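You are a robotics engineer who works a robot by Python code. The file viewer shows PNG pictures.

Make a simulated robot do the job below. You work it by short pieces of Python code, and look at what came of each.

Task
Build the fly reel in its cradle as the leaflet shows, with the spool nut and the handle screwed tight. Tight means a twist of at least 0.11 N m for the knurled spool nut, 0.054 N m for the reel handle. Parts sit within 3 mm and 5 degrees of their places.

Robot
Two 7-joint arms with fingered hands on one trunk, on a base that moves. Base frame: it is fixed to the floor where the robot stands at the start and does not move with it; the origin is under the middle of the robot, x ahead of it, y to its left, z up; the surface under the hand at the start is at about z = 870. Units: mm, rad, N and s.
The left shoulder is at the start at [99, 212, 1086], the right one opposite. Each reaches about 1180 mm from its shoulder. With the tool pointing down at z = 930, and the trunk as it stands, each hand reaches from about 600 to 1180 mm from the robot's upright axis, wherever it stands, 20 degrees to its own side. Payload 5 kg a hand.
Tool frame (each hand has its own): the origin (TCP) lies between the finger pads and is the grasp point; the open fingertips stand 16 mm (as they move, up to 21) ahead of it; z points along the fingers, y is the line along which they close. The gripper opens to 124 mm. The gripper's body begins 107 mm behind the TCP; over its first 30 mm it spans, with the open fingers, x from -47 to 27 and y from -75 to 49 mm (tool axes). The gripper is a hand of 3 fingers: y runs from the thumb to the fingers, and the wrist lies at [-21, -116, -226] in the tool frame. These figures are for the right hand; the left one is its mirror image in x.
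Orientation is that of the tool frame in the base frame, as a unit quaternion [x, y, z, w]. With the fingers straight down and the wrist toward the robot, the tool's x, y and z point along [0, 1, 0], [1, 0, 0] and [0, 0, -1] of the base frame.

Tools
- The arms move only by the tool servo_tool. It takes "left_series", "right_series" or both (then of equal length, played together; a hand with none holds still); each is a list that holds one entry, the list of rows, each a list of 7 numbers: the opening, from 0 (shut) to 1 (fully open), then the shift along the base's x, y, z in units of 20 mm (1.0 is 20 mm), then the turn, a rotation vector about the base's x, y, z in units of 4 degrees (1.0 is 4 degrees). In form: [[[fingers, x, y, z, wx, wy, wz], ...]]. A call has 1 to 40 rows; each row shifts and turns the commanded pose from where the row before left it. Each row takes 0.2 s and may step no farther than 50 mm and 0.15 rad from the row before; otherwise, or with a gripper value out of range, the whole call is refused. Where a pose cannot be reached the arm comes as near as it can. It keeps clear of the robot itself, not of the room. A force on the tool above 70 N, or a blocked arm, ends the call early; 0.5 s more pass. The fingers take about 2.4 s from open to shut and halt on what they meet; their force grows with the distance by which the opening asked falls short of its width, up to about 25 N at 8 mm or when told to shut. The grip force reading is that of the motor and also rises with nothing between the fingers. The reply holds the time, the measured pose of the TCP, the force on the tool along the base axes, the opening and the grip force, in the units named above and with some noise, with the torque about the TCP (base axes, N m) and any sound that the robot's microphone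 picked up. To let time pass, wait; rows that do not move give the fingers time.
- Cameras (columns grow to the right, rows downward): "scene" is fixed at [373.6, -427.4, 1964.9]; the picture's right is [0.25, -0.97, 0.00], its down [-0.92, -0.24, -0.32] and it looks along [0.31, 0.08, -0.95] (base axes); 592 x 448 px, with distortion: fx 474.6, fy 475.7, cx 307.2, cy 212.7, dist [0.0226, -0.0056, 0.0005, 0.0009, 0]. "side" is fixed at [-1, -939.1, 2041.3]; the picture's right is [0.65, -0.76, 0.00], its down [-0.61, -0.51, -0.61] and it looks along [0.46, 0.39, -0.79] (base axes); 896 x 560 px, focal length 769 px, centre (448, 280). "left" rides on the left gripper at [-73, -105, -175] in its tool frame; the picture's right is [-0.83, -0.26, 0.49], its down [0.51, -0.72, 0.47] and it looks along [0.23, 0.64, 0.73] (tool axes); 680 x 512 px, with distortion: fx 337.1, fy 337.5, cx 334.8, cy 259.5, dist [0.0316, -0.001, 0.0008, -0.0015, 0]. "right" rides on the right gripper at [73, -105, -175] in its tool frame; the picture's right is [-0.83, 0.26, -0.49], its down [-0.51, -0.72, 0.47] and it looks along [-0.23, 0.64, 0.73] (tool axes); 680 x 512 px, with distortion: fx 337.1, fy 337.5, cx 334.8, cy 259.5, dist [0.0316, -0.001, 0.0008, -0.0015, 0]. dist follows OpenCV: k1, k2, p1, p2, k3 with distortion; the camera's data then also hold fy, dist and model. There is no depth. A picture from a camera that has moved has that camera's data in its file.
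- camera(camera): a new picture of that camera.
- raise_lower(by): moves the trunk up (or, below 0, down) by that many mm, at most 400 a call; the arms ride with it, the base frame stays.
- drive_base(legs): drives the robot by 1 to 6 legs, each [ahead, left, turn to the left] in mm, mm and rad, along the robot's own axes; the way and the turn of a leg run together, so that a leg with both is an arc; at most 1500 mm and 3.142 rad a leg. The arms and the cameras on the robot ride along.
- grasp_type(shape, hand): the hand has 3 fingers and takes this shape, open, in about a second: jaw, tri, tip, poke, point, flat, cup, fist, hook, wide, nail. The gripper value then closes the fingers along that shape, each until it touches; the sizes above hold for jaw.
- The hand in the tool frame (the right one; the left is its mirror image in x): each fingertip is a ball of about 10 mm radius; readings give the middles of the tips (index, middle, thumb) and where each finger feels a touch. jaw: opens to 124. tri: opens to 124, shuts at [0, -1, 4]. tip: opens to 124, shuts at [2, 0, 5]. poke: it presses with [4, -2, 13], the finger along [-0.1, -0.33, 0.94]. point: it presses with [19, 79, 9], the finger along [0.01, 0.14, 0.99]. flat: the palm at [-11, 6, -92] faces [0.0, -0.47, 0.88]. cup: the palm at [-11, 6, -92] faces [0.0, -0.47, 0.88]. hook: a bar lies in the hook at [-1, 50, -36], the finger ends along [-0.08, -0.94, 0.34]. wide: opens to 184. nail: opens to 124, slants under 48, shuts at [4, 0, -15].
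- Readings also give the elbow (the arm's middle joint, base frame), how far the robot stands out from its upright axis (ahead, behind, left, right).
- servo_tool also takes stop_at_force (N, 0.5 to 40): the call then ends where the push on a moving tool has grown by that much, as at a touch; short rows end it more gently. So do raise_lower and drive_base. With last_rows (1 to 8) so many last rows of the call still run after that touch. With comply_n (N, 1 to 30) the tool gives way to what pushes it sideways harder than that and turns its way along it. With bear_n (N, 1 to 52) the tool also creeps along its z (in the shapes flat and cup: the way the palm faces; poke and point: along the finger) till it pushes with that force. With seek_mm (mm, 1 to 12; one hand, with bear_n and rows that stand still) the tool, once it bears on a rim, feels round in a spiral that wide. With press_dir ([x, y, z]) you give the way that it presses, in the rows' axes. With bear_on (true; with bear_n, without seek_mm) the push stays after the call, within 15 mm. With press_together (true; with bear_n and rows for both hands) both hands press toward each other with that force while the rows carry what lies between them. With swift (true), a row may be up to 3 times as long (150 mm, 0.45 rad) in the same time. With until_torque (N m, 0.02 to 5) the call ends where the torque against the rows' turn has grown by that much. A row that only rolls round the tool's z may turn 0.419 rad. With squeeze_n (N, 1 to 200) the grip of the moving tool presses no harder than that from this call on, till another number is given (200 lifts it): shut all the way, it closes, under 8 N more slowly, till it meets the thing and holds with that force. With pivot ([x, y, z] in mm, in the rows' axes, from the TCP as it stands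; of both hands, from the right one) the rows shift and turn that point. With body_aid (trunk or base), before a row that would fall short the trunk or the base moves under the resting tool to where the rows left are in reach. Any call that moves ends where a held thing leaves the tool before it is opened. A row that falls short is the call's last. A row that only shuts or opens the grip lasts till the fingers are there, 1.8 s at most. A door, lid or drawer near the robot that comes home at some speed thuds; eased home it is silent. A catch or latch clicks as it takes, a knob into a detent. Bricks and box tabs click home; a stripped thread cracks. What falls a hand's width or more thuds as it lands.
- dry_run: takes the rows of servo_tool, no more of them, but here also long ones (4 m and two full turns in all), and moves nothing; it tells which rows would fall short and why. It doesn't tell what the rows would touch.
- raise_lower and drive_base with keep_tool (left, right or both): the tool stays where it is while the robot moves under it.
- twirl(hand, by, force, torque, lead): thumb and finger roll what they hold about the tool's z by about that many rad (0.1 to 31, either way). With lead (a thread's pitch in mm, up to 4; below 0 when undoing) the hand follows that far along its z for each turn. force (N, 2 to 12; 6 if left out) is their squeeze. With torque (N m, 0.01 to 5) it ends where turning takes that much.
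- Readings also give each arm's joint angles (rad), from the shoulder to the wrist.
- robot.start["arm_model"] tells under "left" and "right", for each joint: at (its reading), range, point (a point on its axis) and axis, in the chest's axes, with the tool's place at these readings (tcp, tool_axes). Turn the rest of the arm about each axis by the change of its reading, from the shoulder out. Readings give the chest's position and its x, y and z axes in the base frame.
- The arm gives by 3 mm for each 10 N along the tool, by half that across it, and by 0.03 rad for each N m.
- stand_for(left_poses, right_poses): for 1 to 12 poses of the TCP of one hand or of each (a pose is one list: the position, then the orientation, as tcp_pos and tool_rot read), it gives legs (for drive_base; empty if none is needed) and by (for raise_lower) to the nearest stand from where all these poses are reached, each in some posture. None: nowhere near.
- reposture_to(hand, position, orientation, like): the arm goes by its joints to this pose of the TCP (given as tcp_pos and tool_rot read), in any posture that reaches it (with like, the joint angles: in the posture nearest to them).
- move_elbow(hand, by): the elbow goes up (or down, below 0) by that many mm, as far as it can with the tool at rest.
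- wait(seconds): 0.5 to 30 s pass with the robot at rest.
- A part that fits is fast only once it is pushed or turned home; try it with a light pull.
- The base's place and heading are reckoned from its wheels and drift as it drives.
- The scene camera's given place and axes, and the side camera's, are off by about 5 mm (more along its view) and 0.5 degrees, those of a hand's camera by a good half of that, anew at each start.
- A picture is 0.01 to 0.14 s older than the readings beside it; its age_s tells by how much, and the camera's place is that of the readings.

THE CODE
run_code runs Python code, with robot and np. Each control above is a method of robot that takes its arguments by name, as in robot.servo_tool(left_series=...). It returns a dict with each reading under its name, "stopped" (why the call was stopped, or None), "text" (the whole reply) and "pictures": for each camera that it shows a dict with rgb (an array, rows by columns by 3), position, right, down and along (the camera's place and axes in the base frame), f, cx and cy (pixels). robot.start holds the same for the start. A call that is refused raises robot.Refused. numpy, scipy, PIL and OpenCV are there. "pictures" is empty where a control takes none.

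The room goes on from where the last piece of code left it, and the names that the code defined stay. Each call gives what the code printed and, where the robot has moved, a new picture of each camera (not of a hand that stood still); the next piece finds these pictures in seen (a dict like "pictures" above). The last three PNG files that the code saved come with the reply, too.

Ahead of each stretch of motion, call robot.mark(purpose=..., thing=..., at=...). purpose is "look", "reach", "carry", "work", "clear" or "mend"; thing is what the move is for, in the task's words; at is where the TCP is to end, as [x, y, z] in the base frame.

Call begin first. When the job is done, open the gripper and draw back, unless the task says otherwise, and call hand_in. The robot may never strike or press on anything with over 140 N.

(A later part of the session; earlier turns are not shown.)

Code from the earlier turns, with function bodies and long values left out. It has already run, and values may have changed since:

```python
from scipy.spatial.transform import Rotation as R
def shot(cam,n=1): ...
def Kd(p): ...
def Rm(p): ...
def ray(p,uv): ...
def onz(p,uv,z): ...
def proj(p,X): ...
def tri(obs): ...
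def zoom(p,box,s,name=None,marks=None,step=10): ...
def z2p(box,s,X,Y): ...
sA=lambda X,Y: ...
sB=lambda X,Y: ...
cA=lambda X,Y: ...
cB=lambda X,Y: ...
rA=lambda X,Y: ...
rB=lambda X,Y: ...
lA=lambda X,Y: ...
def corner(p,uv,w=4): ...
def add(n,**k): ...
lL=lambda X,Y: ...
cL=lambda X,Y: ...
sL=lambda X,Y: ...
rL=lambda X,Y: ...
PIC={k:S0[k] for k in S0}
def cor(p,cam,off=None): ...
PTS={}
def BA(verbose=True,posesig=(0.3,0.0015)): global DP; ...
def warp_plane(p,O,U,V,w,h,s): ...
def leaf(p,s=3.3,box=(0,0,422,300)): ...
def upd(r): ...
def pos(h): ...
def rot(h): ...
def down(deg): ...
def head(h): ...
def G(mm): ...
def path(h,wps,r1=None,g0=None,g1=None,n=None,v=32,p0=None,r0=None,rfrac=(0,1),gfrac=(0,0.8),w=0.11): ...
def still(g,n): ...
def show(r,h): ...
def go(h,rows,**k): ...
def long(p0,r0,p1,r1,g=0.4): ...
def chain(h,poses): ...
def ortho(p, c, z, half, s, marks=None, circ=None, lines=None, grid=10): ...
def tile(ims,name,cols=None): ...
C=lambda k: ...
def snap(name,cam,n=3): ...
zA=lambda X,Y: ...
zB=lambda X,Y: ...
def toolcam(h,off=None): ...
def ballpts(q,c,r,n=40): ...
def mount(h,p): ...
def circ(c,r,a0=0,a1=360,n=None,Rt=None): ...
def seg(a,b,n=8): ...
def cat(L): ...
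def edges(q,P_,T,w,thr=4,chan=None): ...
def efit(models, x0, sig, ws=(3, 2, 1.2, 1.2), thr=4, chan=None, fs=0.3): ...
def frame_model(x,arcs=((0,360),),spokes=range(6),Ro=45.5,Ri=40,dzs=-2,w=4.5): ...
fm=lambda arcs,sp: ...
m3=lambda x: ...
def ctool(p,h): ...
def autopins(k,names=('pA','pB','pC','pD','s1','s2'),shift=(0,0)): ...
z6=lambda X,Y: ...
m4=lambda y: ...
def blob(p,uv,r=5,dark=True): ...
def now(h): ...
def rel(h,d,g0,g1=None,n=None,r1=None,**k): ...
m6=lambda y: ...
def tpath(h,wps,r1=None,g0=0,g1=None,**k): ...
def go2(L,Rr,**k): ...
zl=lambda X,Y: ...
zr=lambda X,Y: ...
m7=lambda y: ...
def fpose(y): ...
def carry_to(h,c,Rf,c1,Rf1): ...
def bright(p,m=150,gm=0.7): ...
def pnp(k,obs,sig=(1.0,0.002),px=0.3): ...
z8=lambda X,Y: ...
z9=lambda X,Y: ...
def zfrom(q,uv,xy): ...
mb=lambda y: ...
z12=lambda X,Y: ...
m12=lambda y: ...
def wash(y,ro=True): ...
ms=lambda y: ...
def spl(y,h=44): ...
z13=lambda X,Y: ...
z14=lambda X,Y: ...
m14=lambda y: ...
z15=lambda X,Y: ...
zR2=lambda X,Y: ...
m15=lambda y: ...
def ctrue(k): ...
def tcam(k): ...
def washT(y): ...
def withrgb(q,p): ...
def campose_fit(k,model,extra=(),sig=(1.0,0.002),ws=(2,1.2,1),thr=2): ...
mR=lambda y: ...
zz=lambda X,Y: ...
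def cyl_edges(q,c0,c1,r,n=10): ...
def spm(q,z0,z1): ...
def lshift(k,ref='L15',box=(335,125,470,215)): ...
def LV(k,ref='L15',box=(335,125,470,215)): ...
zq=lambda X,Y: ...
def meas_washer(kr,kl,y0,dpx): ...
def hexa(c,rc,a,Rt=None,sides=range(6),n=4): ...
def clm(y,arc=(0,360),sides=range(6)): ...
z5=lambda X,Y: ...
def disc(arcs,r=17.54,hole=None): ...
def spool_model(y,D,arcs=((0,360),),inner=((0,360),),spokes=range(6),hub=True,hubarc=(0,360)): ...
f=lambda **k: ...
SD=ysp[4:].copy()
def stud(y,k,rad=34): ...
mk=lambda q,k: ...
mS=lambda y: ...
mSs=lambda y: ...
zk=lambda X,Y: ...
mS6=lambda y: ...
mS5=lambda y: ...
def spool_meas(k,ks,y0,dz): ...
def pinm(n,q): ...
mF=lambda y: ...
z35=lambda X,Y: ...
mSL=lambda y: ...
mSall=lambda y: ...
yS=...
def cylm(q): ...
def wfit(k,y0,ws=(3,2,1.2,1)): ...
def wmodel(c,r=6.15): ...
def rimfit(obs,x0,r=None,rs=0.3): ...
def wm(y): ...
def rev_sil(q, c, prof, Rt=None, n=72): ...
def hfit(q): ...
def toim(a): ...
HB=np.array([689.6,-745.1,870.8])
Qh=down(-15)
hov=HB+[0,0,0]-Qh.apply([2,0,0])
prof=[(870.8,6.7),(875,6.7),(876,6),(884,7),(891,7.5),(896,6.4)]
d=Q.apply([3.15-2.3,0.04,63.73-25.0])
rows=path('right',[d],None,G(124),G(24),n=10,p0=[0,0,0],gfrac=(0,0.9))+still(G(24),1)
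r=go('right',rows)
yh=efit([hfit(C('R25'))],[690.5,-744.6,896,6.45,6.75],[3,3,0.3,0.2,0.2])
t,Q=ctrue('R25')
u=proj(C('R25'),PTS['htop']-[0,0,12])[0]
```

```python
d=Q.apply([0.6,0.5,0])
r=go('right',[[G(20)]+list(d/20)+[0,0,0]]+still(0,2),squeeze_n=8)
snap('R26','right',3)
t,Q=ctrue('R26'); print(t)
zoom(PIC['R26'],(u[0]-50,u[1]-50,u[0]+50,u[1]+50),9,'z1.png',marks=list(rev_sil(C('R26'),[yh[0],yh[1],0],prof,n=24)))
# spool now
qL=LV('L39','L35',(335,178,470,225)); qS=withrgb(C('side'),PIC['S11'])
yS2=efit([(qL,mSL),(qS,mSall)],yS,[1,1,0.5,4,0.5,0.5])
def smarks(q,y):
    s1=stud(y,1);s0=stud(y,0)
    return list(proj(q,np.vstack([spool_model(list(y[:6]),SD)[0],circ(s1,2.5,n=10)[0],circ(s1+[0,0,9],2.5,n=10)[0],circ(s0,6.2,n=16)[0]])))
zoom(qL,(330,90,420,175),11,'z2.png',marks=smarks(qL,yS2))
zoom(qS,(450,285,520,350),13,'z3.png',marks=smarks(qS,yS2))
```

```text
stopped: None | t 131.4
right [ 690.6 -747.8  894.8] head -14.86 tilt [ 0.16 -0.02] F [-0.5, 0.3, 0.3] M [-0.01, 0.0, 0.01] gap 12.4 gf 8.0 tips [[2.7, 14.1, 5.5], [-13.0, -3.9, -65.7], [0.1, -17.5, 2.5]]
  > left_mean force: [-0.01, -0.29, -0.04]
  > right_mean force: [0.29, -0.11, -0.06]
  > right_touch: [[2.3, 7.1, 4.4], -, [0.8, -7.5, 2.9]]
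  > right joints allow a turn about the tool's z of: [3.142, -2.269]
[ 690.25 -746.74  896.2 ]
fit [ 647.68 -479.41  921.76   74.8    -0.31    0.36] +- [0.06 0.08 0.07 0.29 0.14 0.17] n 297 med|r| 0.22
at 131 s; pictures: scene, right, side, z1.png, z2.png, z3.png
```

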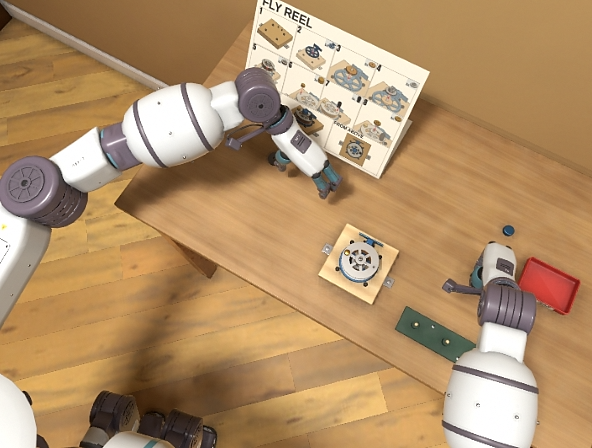

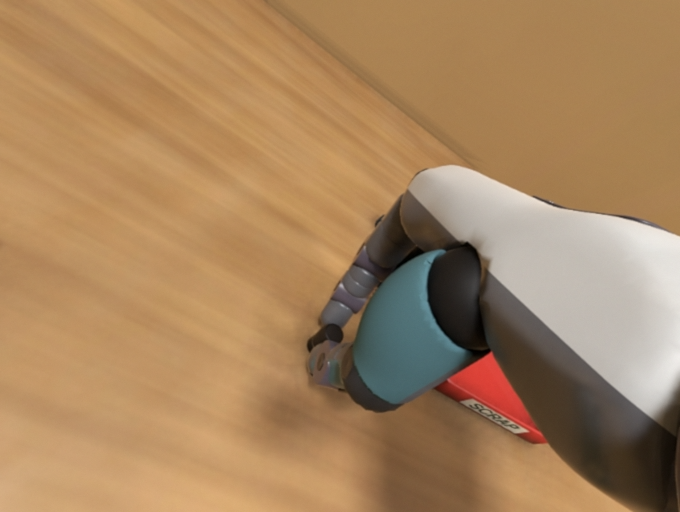

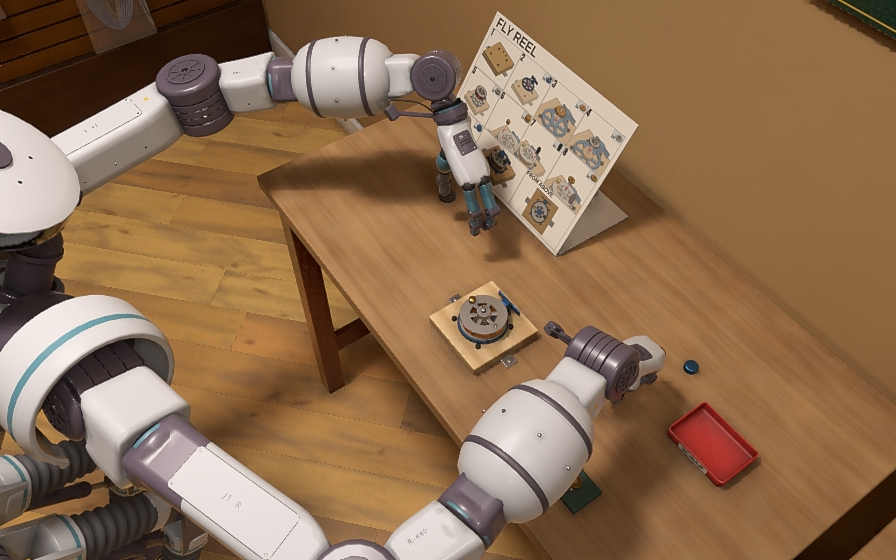

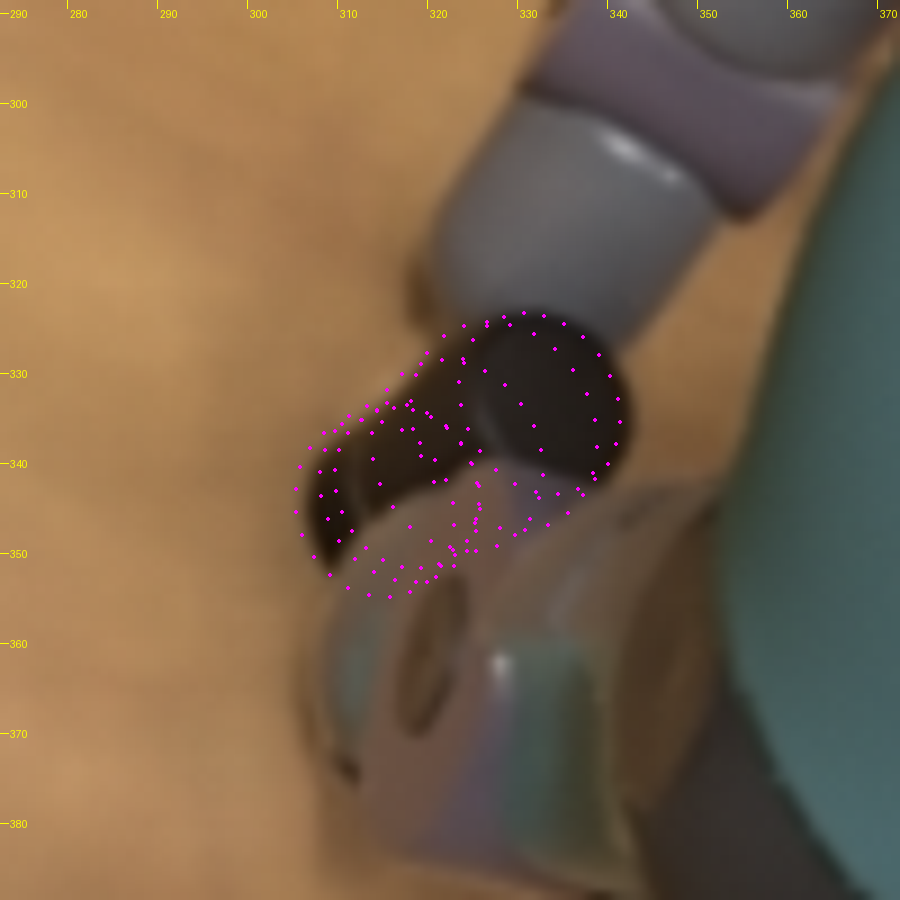

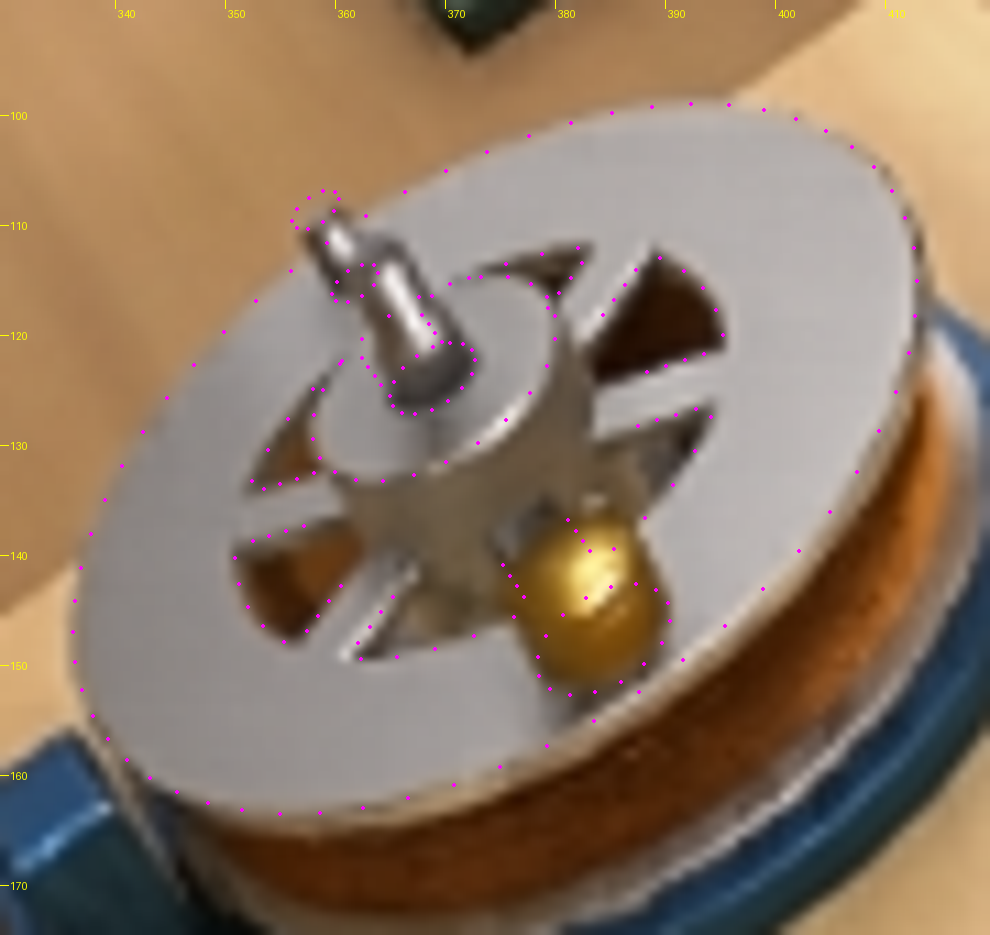

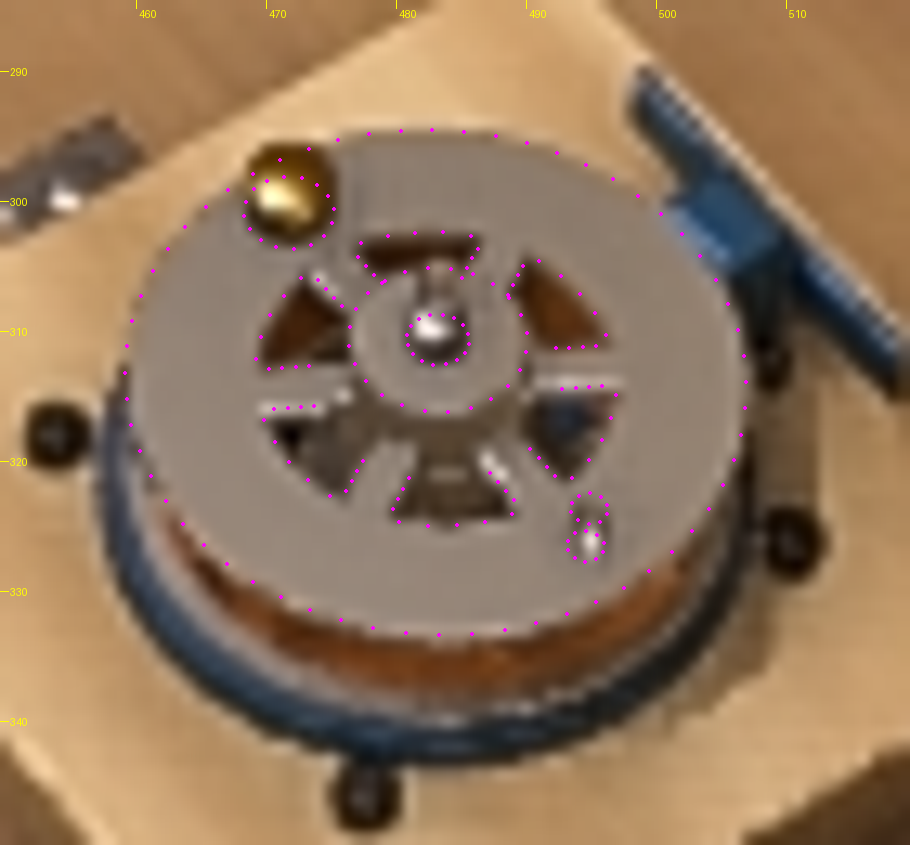

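```python
STUD=stud(yS2,1); HT=np.array([1.55,-0.2,24.7])
tg=STUD+[0,0,8+4]-Qh.apply(HT)
robot.mark(purpose="carry",thing="reel handle onto the tall stud",at=list(tg))
t,Q=now('right')
rows=tpath('right',[t+[0,0,25],[675,-680,962],[645,-545,978],tg+[0,-1,14],tg],Qh,0,0,n=18)
r=go('right',rows)
snap('R27','right',3);snap('L40','left',3);snap('S12','side',3)
zoom(PIC['R27'],(200,200,480,480),3.5,'z1.png')
zoom(PIC['L40'],(310,50,430,170),8,'z2.png')
```

```text
stopped: None | t 135.4
right [ 636.9 -514.5  957.1] head -14.95 tilt [ 0.16 -0.02] F [0.1, -0.3, 0.0] M [0.01, 0.01, 0.02] gap 12.2 gf 8.4 tips [[2.7, 14.1, 5.5], [-13.3, -3.5, -69.7], [0.1, -17.5, 2.5]]
  > right_touch: [[2.2, 6.8, 4.9], -, [0.3, -7.7, 3.1]]
  > right joints allow a turn about the tool's z of: [2.269, -3.665]
at 135 s; pictures: scene, right, side, z1.png, z2.png
```

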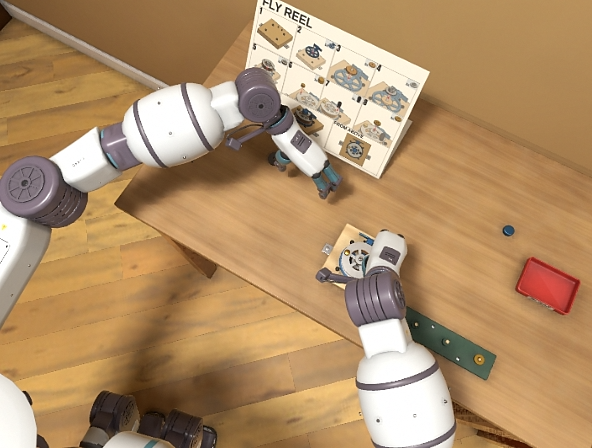

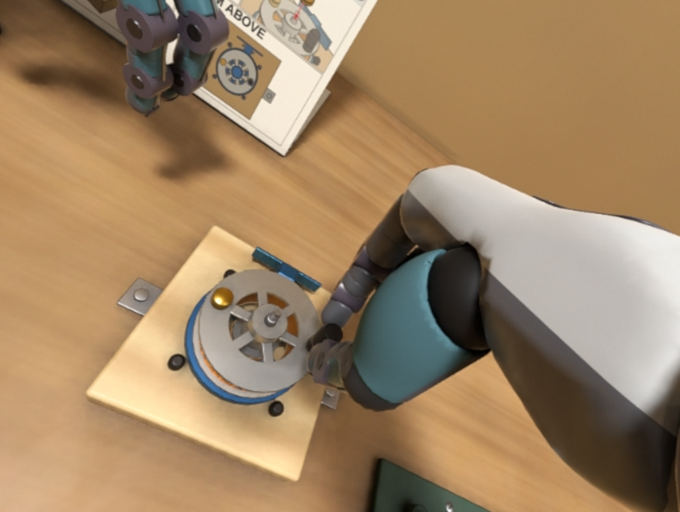

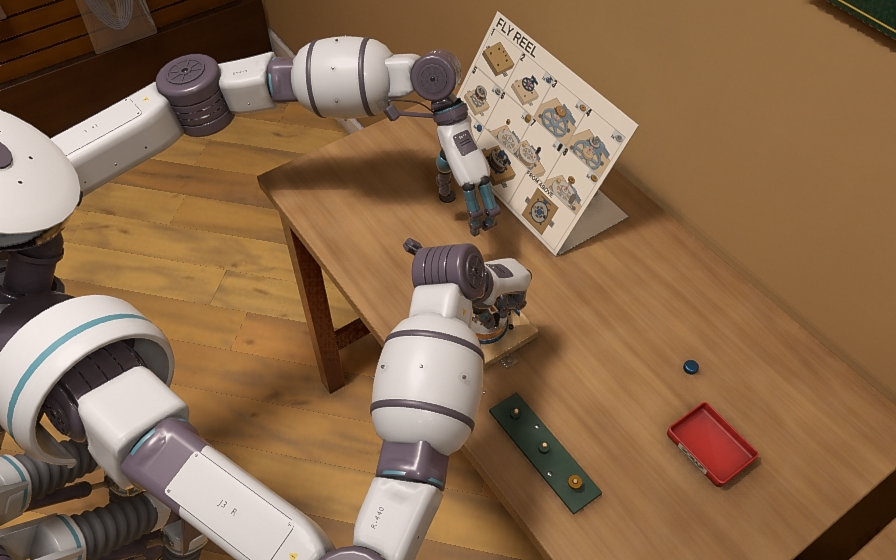

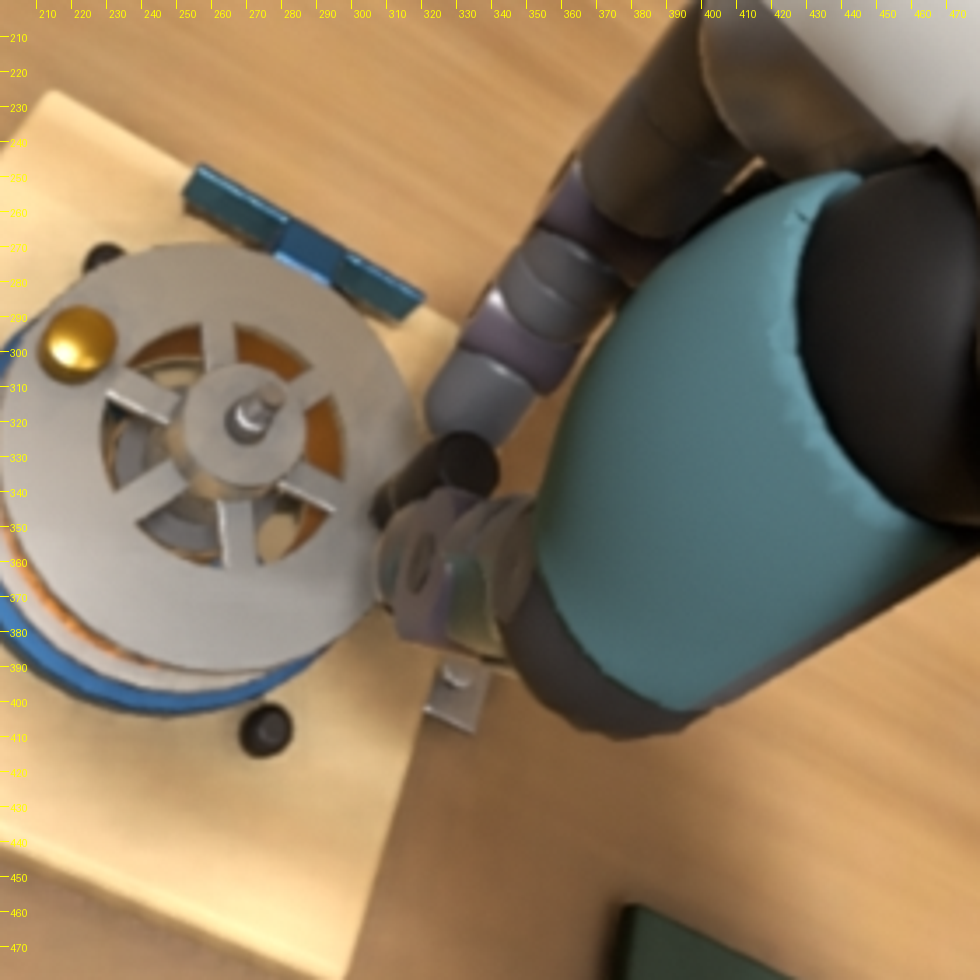

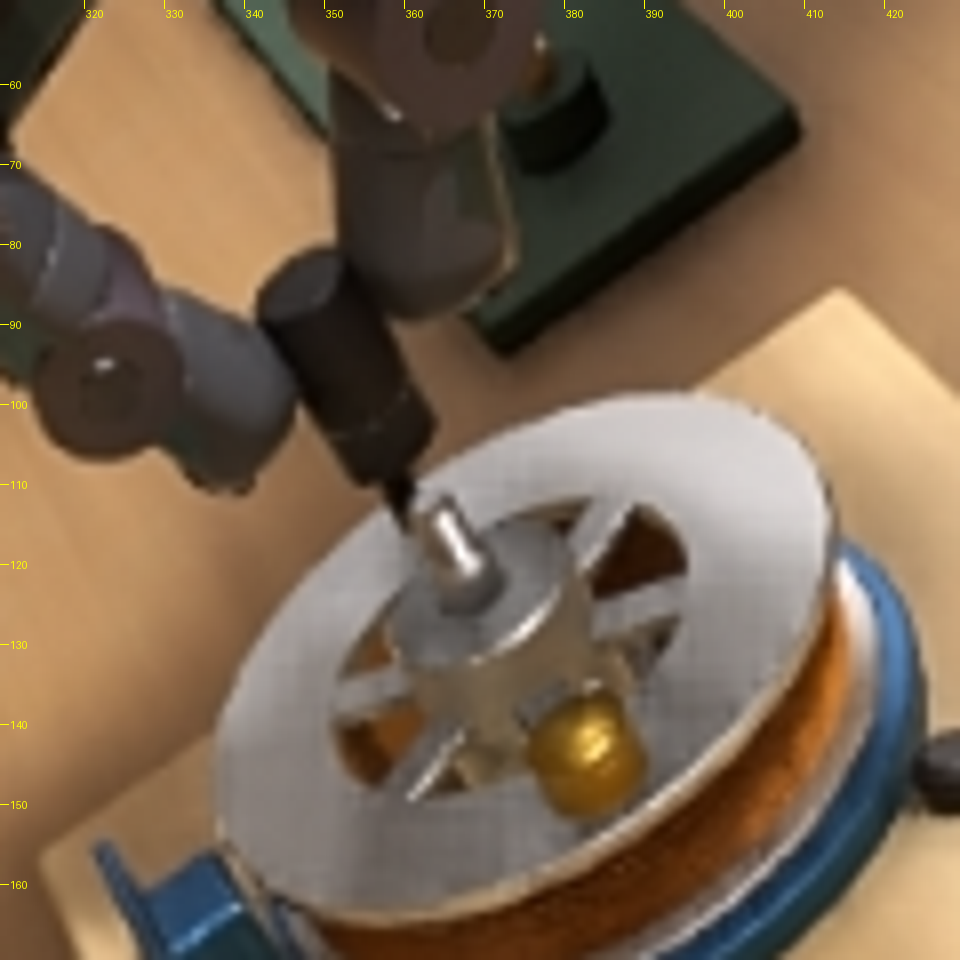

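```python
qR=C('R27')
mR=lambda y:spool_model(list(y[:6]),SD,arcs=[(-50,-10),(-10,60),(190,230)],spokes=[1,2,3,4,5])
yR=efit([(qR,mR)],yS2,[3,3,3,2,0.3,0.3],ws=(4,3,2,1.2,1.2))
t,Q=ctrue('R27'); sR=stud(yR,1)
print('stud in tool',Q.inv().apply(sR-t), 't',t, 'dp',yR-yS2)
def hmod(q,arcs_top,arcs_bot,sides=True):
    def fn(y):  # bottom centre xyz, tilt x,y
        Rt=R.from_euler('xy',y[3:5],degrees=True);c=np.array(y[:3])
        v=q['position']-c;a=np.degrees(np.arctan2(v[1],v[0]))
        L=[circ(c+Rt.apply([0,0,25.2]),6.48,a+a0,a+a1,n=10,Rt=Rt) for a0,a1 in arcs_top]+[circ(c,6.7,a+a0,a+a1,n=8,Rt=Rt) for a0,a1 in arcs_bot]
        return cat(L)
    return (q,fn)
hb=t+Q.apply(HT)
prof0=[(z-870.8,r) for z,r in prof]
zoom(qR,(290,310,360,370),14,'z1.png',marks=list(rev_sil(qR,hb,prof0,n=24))+list(proj(qR,np.vstack([circ(sR,2.5,n=12)[0],circ(sR+[0,0,8],2.5,n=12)[0]]))))
zoom(qR,(180,250,340,410),6,'z2.png',marks=list(proj(qR,mR(yR)[0])))
qL=LV('L40','L35',(335,178,470,225))
hbT=hb-(yR-yS2)[:3]; print(hbT,STUD)
zoom(qL,(335,72,380,122),18,'z3.png',marks=list(rev_sil(qL,hbT,prof0,n=24))+list(proj(qL,np.vstack([circ(STUD,2.5,n=12)[0],circ(STUD+[0,0,8],2.5,n=12)[0]]))))
```

```text
fit [ 646.66 -478.12  924.2    74.93    0.64    0.29] +- [0.18 0.12 0.39 0.17 0.29 0.24] n 126 med|r| 0.26
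stud in tool [ 2.33  0.42 35.06] t [ 636.83 -513.13  959.26] dp [-1.02  1.29  2.44  0.13  0.95 -0.07]
[ 638.05 -512.84  932.12] [ 638.77 -512.22  921.76]
at 135 s; pictures: z1.png, z2.png, z3.png
```

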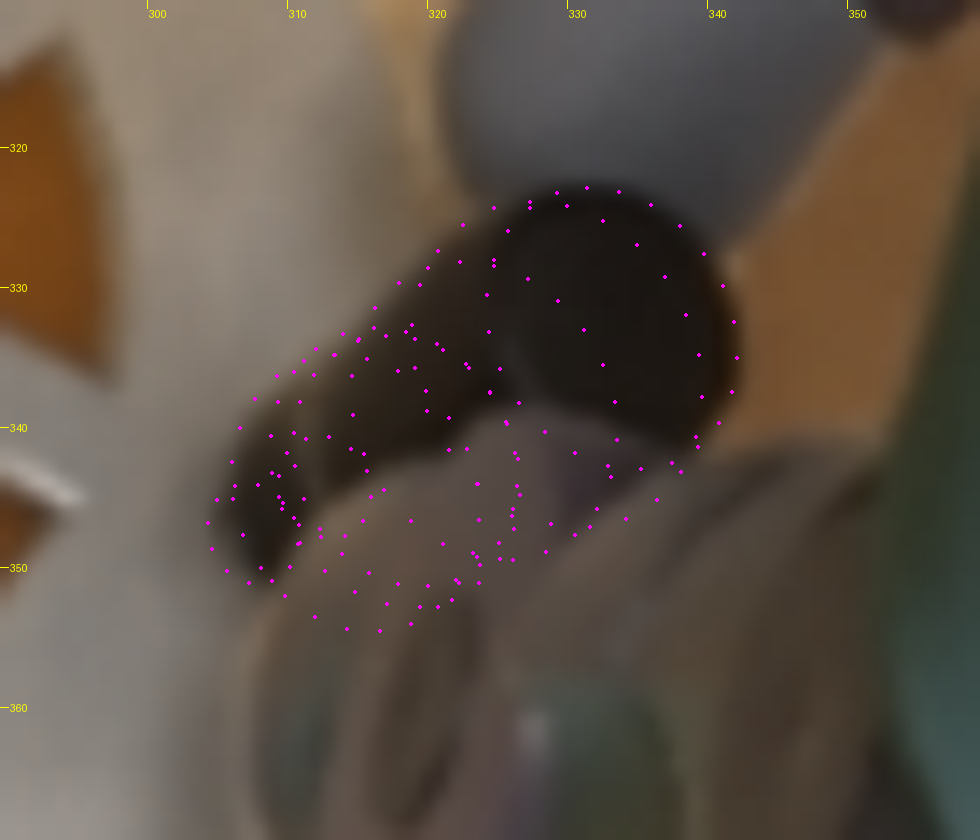

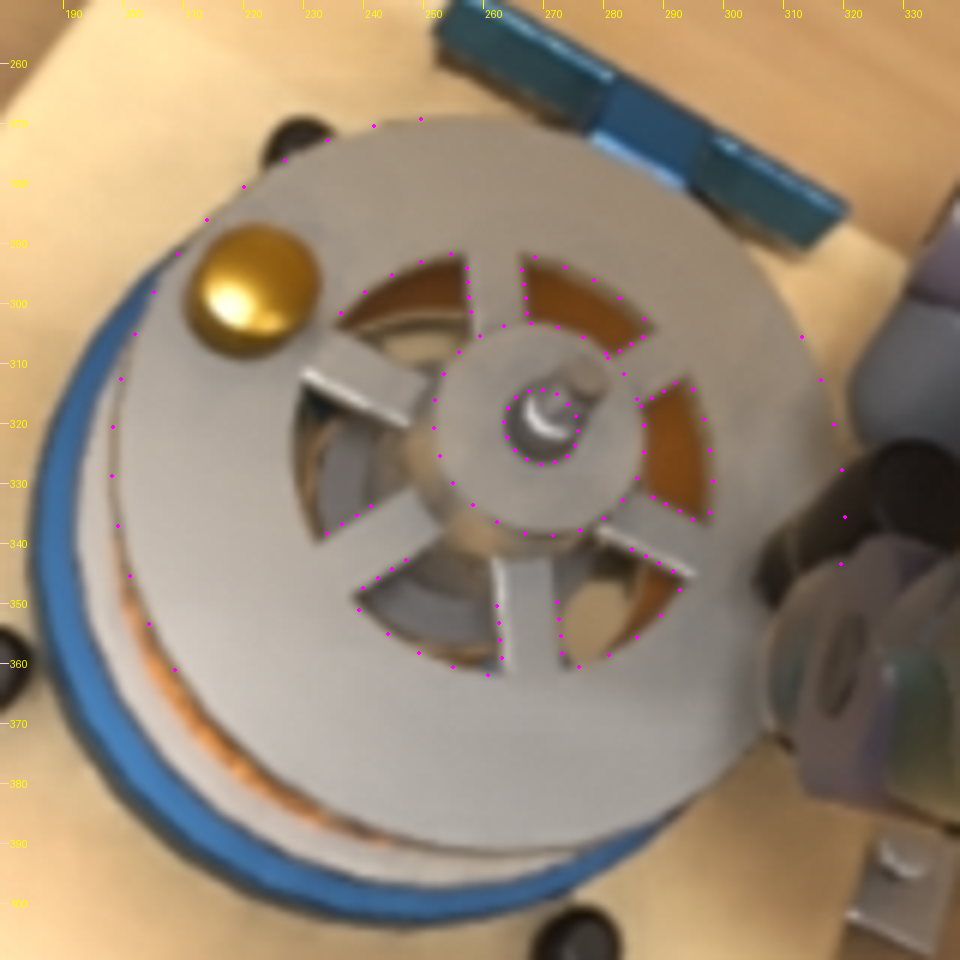

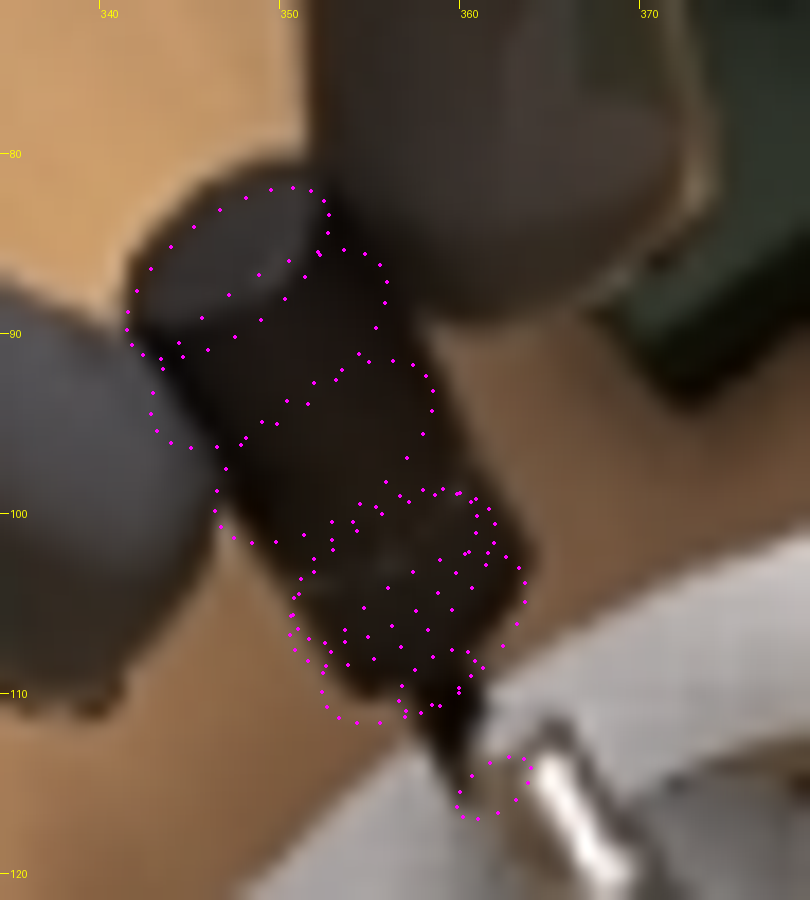

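```python
def sil_model(q,c,Rt=None):
    c=np.array(c);Rt=Rt or R.identity()
    v=q['position']-c;a=np.degrees(np.arctan2(v[1],v[0]))
    return a
# left view: handle bottom and top edges
def hL(y):
    c=np.array(y[:3]);a=sil_model(qL,c)
    return cat([circ(c,6.7,a-85,a-25,n=6),circ(c,6.7,a+25,a+85,n=6),circ(c+[0,0,25.2],6.48,a+130,a+250,n=10),cyl_edges(qL,c+[0,0,0.5],c+[0,0,4],6.7,n=3)])
yhl=efit([(qL,hL)],hbT+[0,0,1.7],[1,1,2])
zoom(qL,(335,72,380,122),18,'z3.png',marks=list(proj(qL,hL(yhl)[0])))
# right view with spool height fixed to several values
for dz in (0.5,1.0,1.5):
    x0=yS2.copy(); x0[2]+=dz
    y=efit([(qR,mR)],x0,[3,3,0.01,2,0.3,0.3],ws=(4,3,2,1.2,1.2))
    hb_=hb-(y-yS2)[:3]; print(dz,'handle true',hb_,'stud-hb',stud(y,1)-hb, 'px',proj(qL,hb_),proj(qL,yhl))
for n in ('pC','pD','tabL'): print(n,proj(qR,PTS[n]))
zoom(PIC['R27'],(110,260,300,430),5,'z1.png')
```

```text
fit [ 637.32 -511.88  934.  ] +- [0.59 1.62 0.94] n 28 med|r| 0.12
fit [ 647.48 -478.8   922.26   74.97    0.33   -0.12] +- [0.06 0.05 0.01 0.19 0.33 0.38] n 126 med|r| 0.28
0.5 handle true [ 637.22 -512.17  934.06] stud-hb [  1.64  -0.08 -12.29] px [[358.1  105.07]] [[358.19 105.25]]
fit [ 647.27 -478.64  922.76   74.97    0.49    0.08] +- [0.06 0.05 0.01 0.18 0.35 0.37] n 126 med|r| 0.28
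1.0 handle true [ 637.43 -512.33  933.56] stud-hb [  1.44   0.08 -11.79] px [[358.08 105.55]] [[358.19 105.25]]
fit [ 647.07 -478.46  923.26   74.98    0.66    0.17] +- [0.05 0.05 0.01 0.18 0.35 0.29] n 126 med|r| 0.30
1.5 handle true [ 637.64 -512.5   933.06] stud-hb [  1.23   0.25 -11.29] px [[358.06 106.03]] [[358.19 105.25]]
pC [[177.28 362.48]]
pD [[276.35 408.53]]
tabL [[139.52 296.1 ]]
at 135 s; pictures: z3.png, z1.png
```

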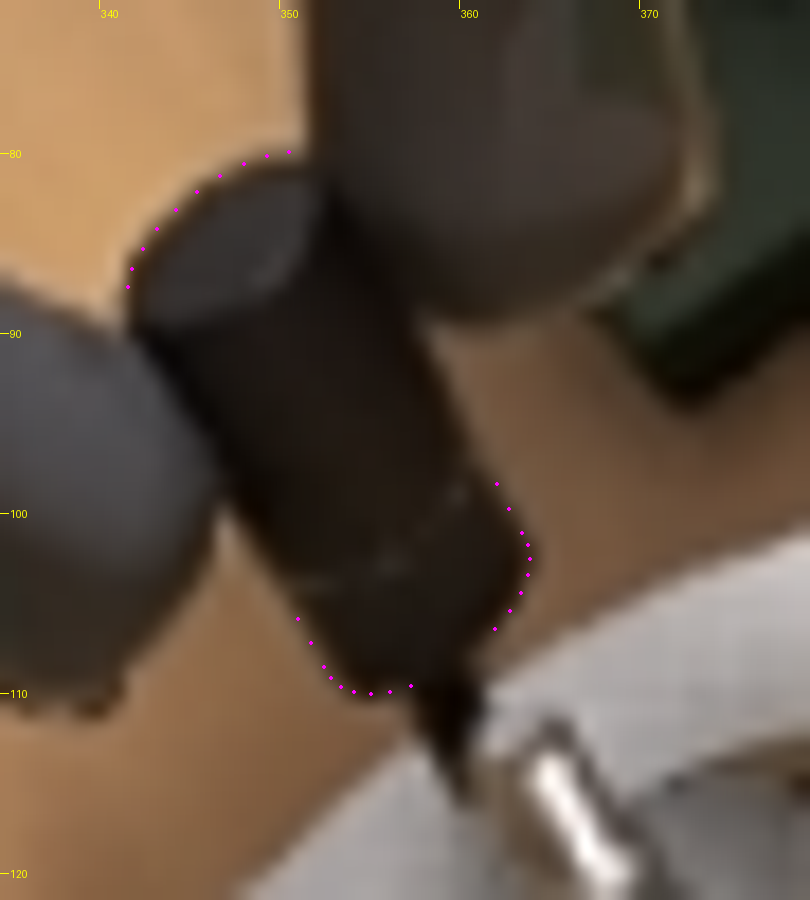

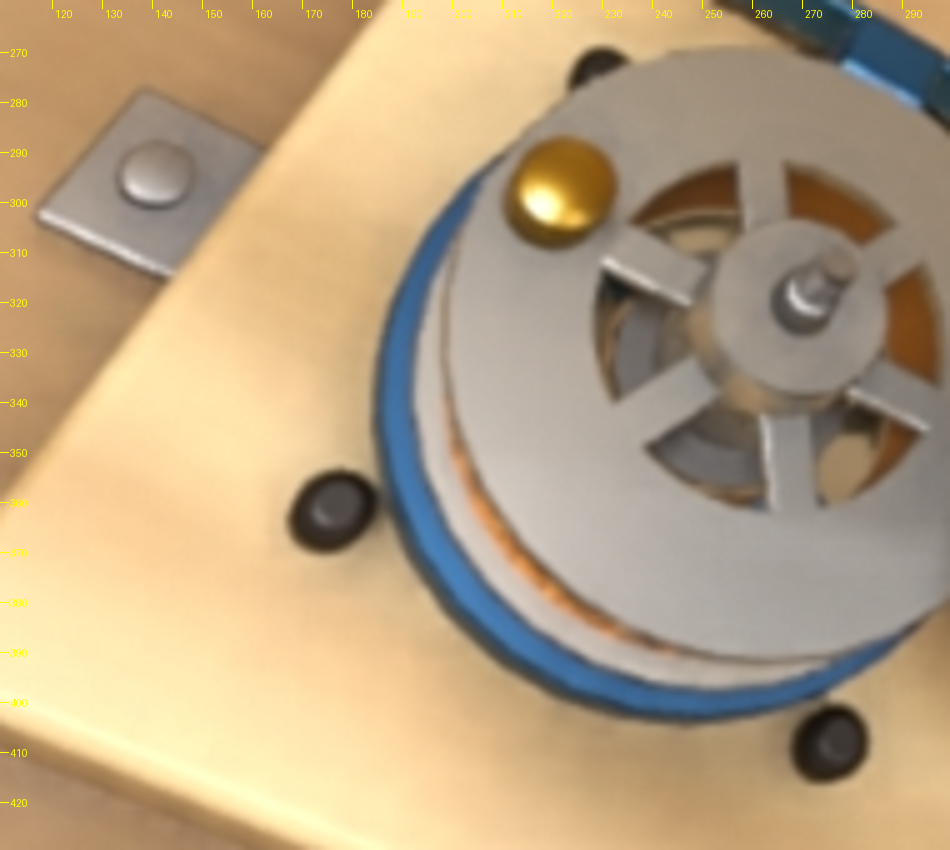

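```python
robot.mark(purpose="carry",thing="reel handle onto the tall stud",at=[638.3,-513.8,951])
rows=[[0,1.6/20,0,-0.5/20,0,0,0]]+[[0,0,0,-1.0/20,0,0,0]]*13
r=go('right',rows,stop_at_force=2.5)
snap('R28','right',3);snap('L41','left',3)
qL=LV('L41','L35',(335,178,470,225))
for dz in (4,6,8):
    yhl2=efit([(qL,hL)],[638.7,-512.2,921.76+dz],[1,0.3,2])
zoom(qL,(335,72,380,122),18,'z2.png',marks=list(proj(qL,hL(yhl2)[0])))
zoom(PIC['R28'],(280,300,360,370),12,'z1.png')
```

```text
stopped: stopped in row 13 (right hand): the force on the tool changed by as much as was asked; the commanded pose now lies on the row's line, as far along as the tool got | t 138.5
right [ 639.5 -513.1  949.1] head -14.86 tilt [ 0.16 -0.02] F [0.5, 0.5, 1.4] M [0.01, 0.0, 0.05] gap 12.2 gf 8.3 tips [[2.7, 14.1, 5.5], [-13.3, -3.5, -69.7], [0.3, -16.7, 2.2]]
  > right_touch: [[1.7, 6.7, 3.3], -, [0.9, -8.2, 2.6]]
  > right joints allow a turn about the tool's z of: [2.618, -3.665]
  > stopped in row 13 (right hand): the force on the tool changed by as much as was asked; the commanded pose now lies on the row's line, as far along as the tool got
fit [ 639.28 -512.15  925.04] +- [0.15 0.31 0.22] n 28 med|r| 0.09
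fit [ 639.28 -512.14  925.05] +- [0.15 0.31 0.22] n 28 med|r| 0.09
fit [ 639.28 -512.15  925.05] +- [0.15 0.31 0.22] n 28 med|r| 0.09
at 138 s; pictures: scene, right, side, z2.png, z1.png
```

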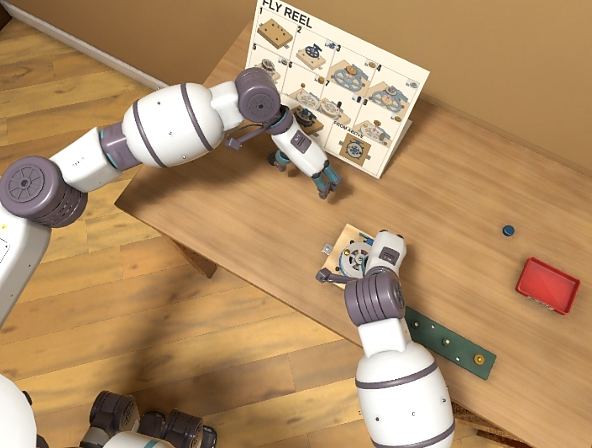

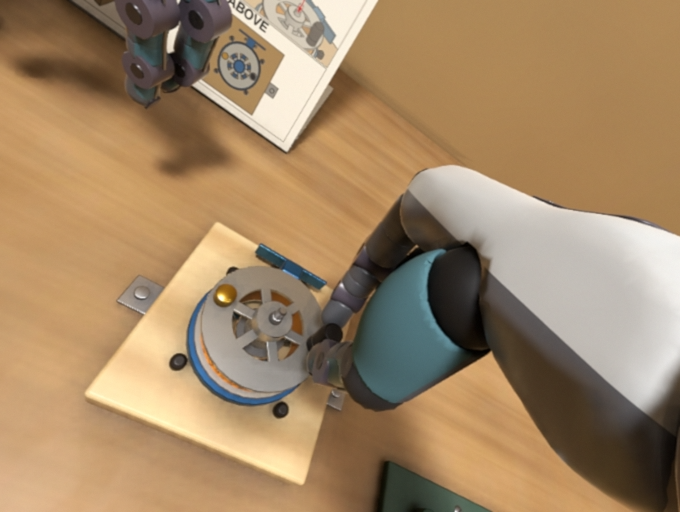

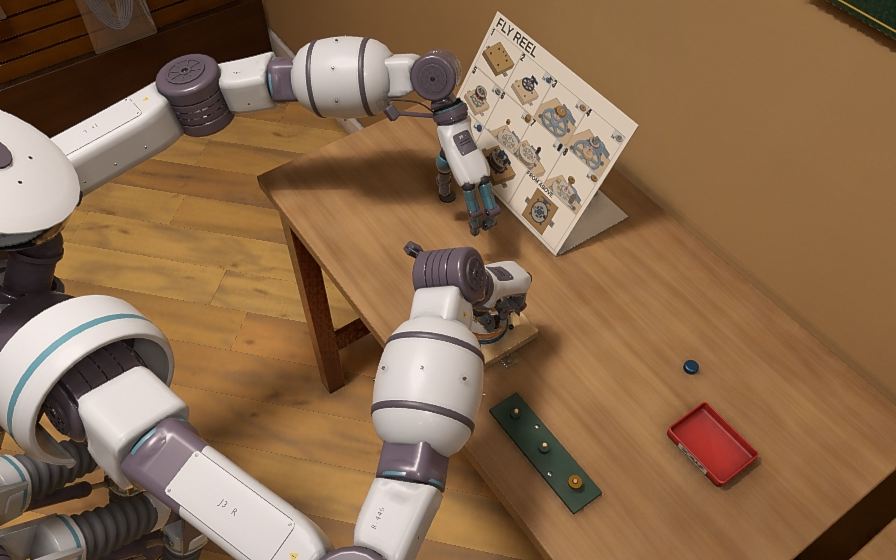

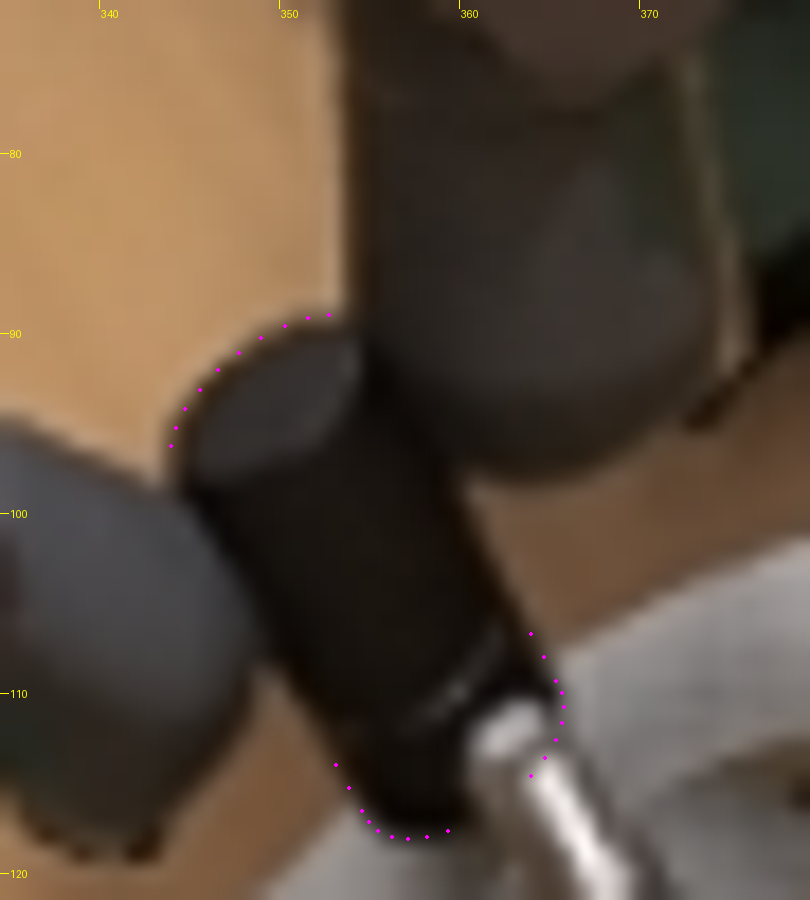

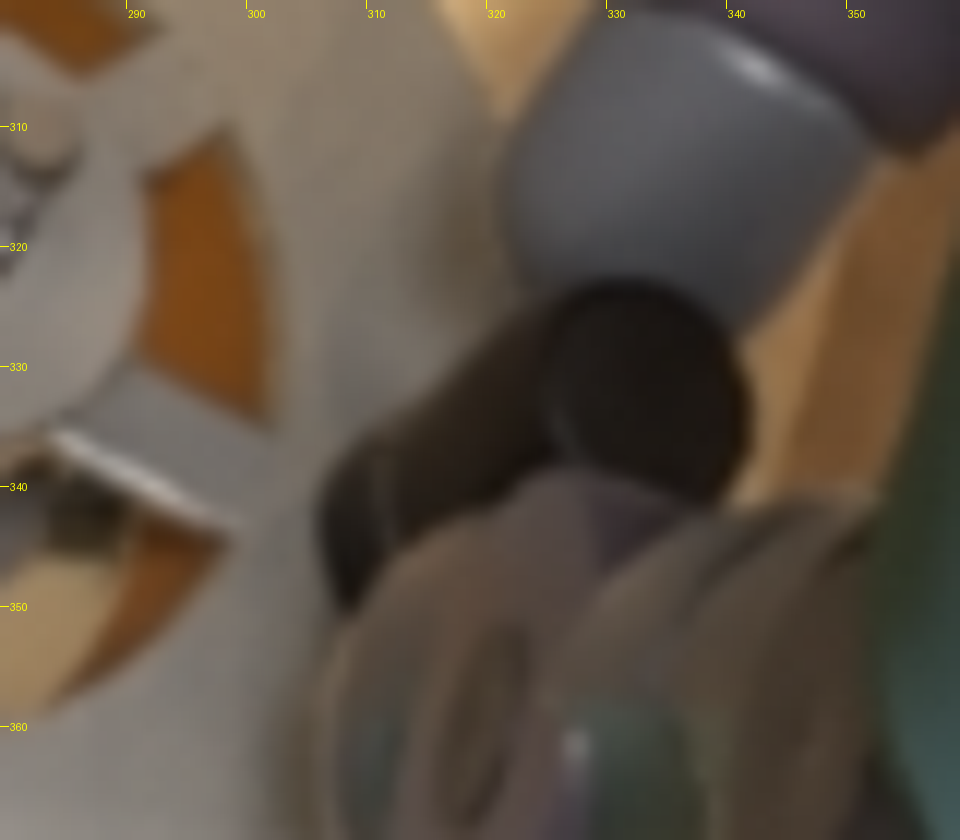

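```python
robot.mark(purpose="work",thing="screw the reel handle tight",at=[639.3,-513.3,946])
r=upd(robot.twirl(hand='right',by=12.5,force=8,torque=0.075,lead=1.0)); show(r,'right'); print(r['text'][:400])
snap('R29','right',3);snap('L42','left',3)
qL=LV('L42','L35',(335,178,470,225))
yhl2=efit([(qL,hL)],[639,-512.2,924],[1,0.3,2])
zoom(qL,(325,72,425,172),9,'z2.png',marks=list(proj(qL,hL(yhl2)[0])))
zoom(PIC['R29'],(190,250,370,410),5,'z1.png')
```

```text
stopped: None | t 168.7
right [ 640.  -513.9  947.1] head -14.86 tilt [ 0.16 -0.02] F [0.0, -0.1, 0.1] M [0.02, 0.0, -0.02] gap 18.0 gf 0.1 tips [[7.3, 17.7, 5.3], [-13.1, -4.3, -60.6], [-4.7, -19.8, 3.3]]
  > fingers rolled: 12.497
  > strokes: 15
clock: 168.7
left_tcp_pos: [794.0, -309.4, 961.8]
left_tool_rot: [0.991, -0.131, 0.0, -0.004]
left_ft_force: [0.9, -1.3, 0.6]
left_moment: [0.0, -0.01, 0.02]
left_finger_gap: 97.6
left_finger_force: 0.1
left_shape: tri
left_fingertips: [[-13.4, 56.5, 5.5], [11.9, 57.7, 4.7], [-0.1, -58.6, 3.6]]
left_joint angles: [2.29, -0.079, -1.475, 0.897, 2.075, -1.281, -0.899]
left_elbow: [568.4, 139.3, 1132.
fit [ 637.64 -512.06  922.25] +- [0.19 0.41 0.27] n 28 med|r| 0.16
at 169 s; pictures: scene, right, side, z2.png, z1.png
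```

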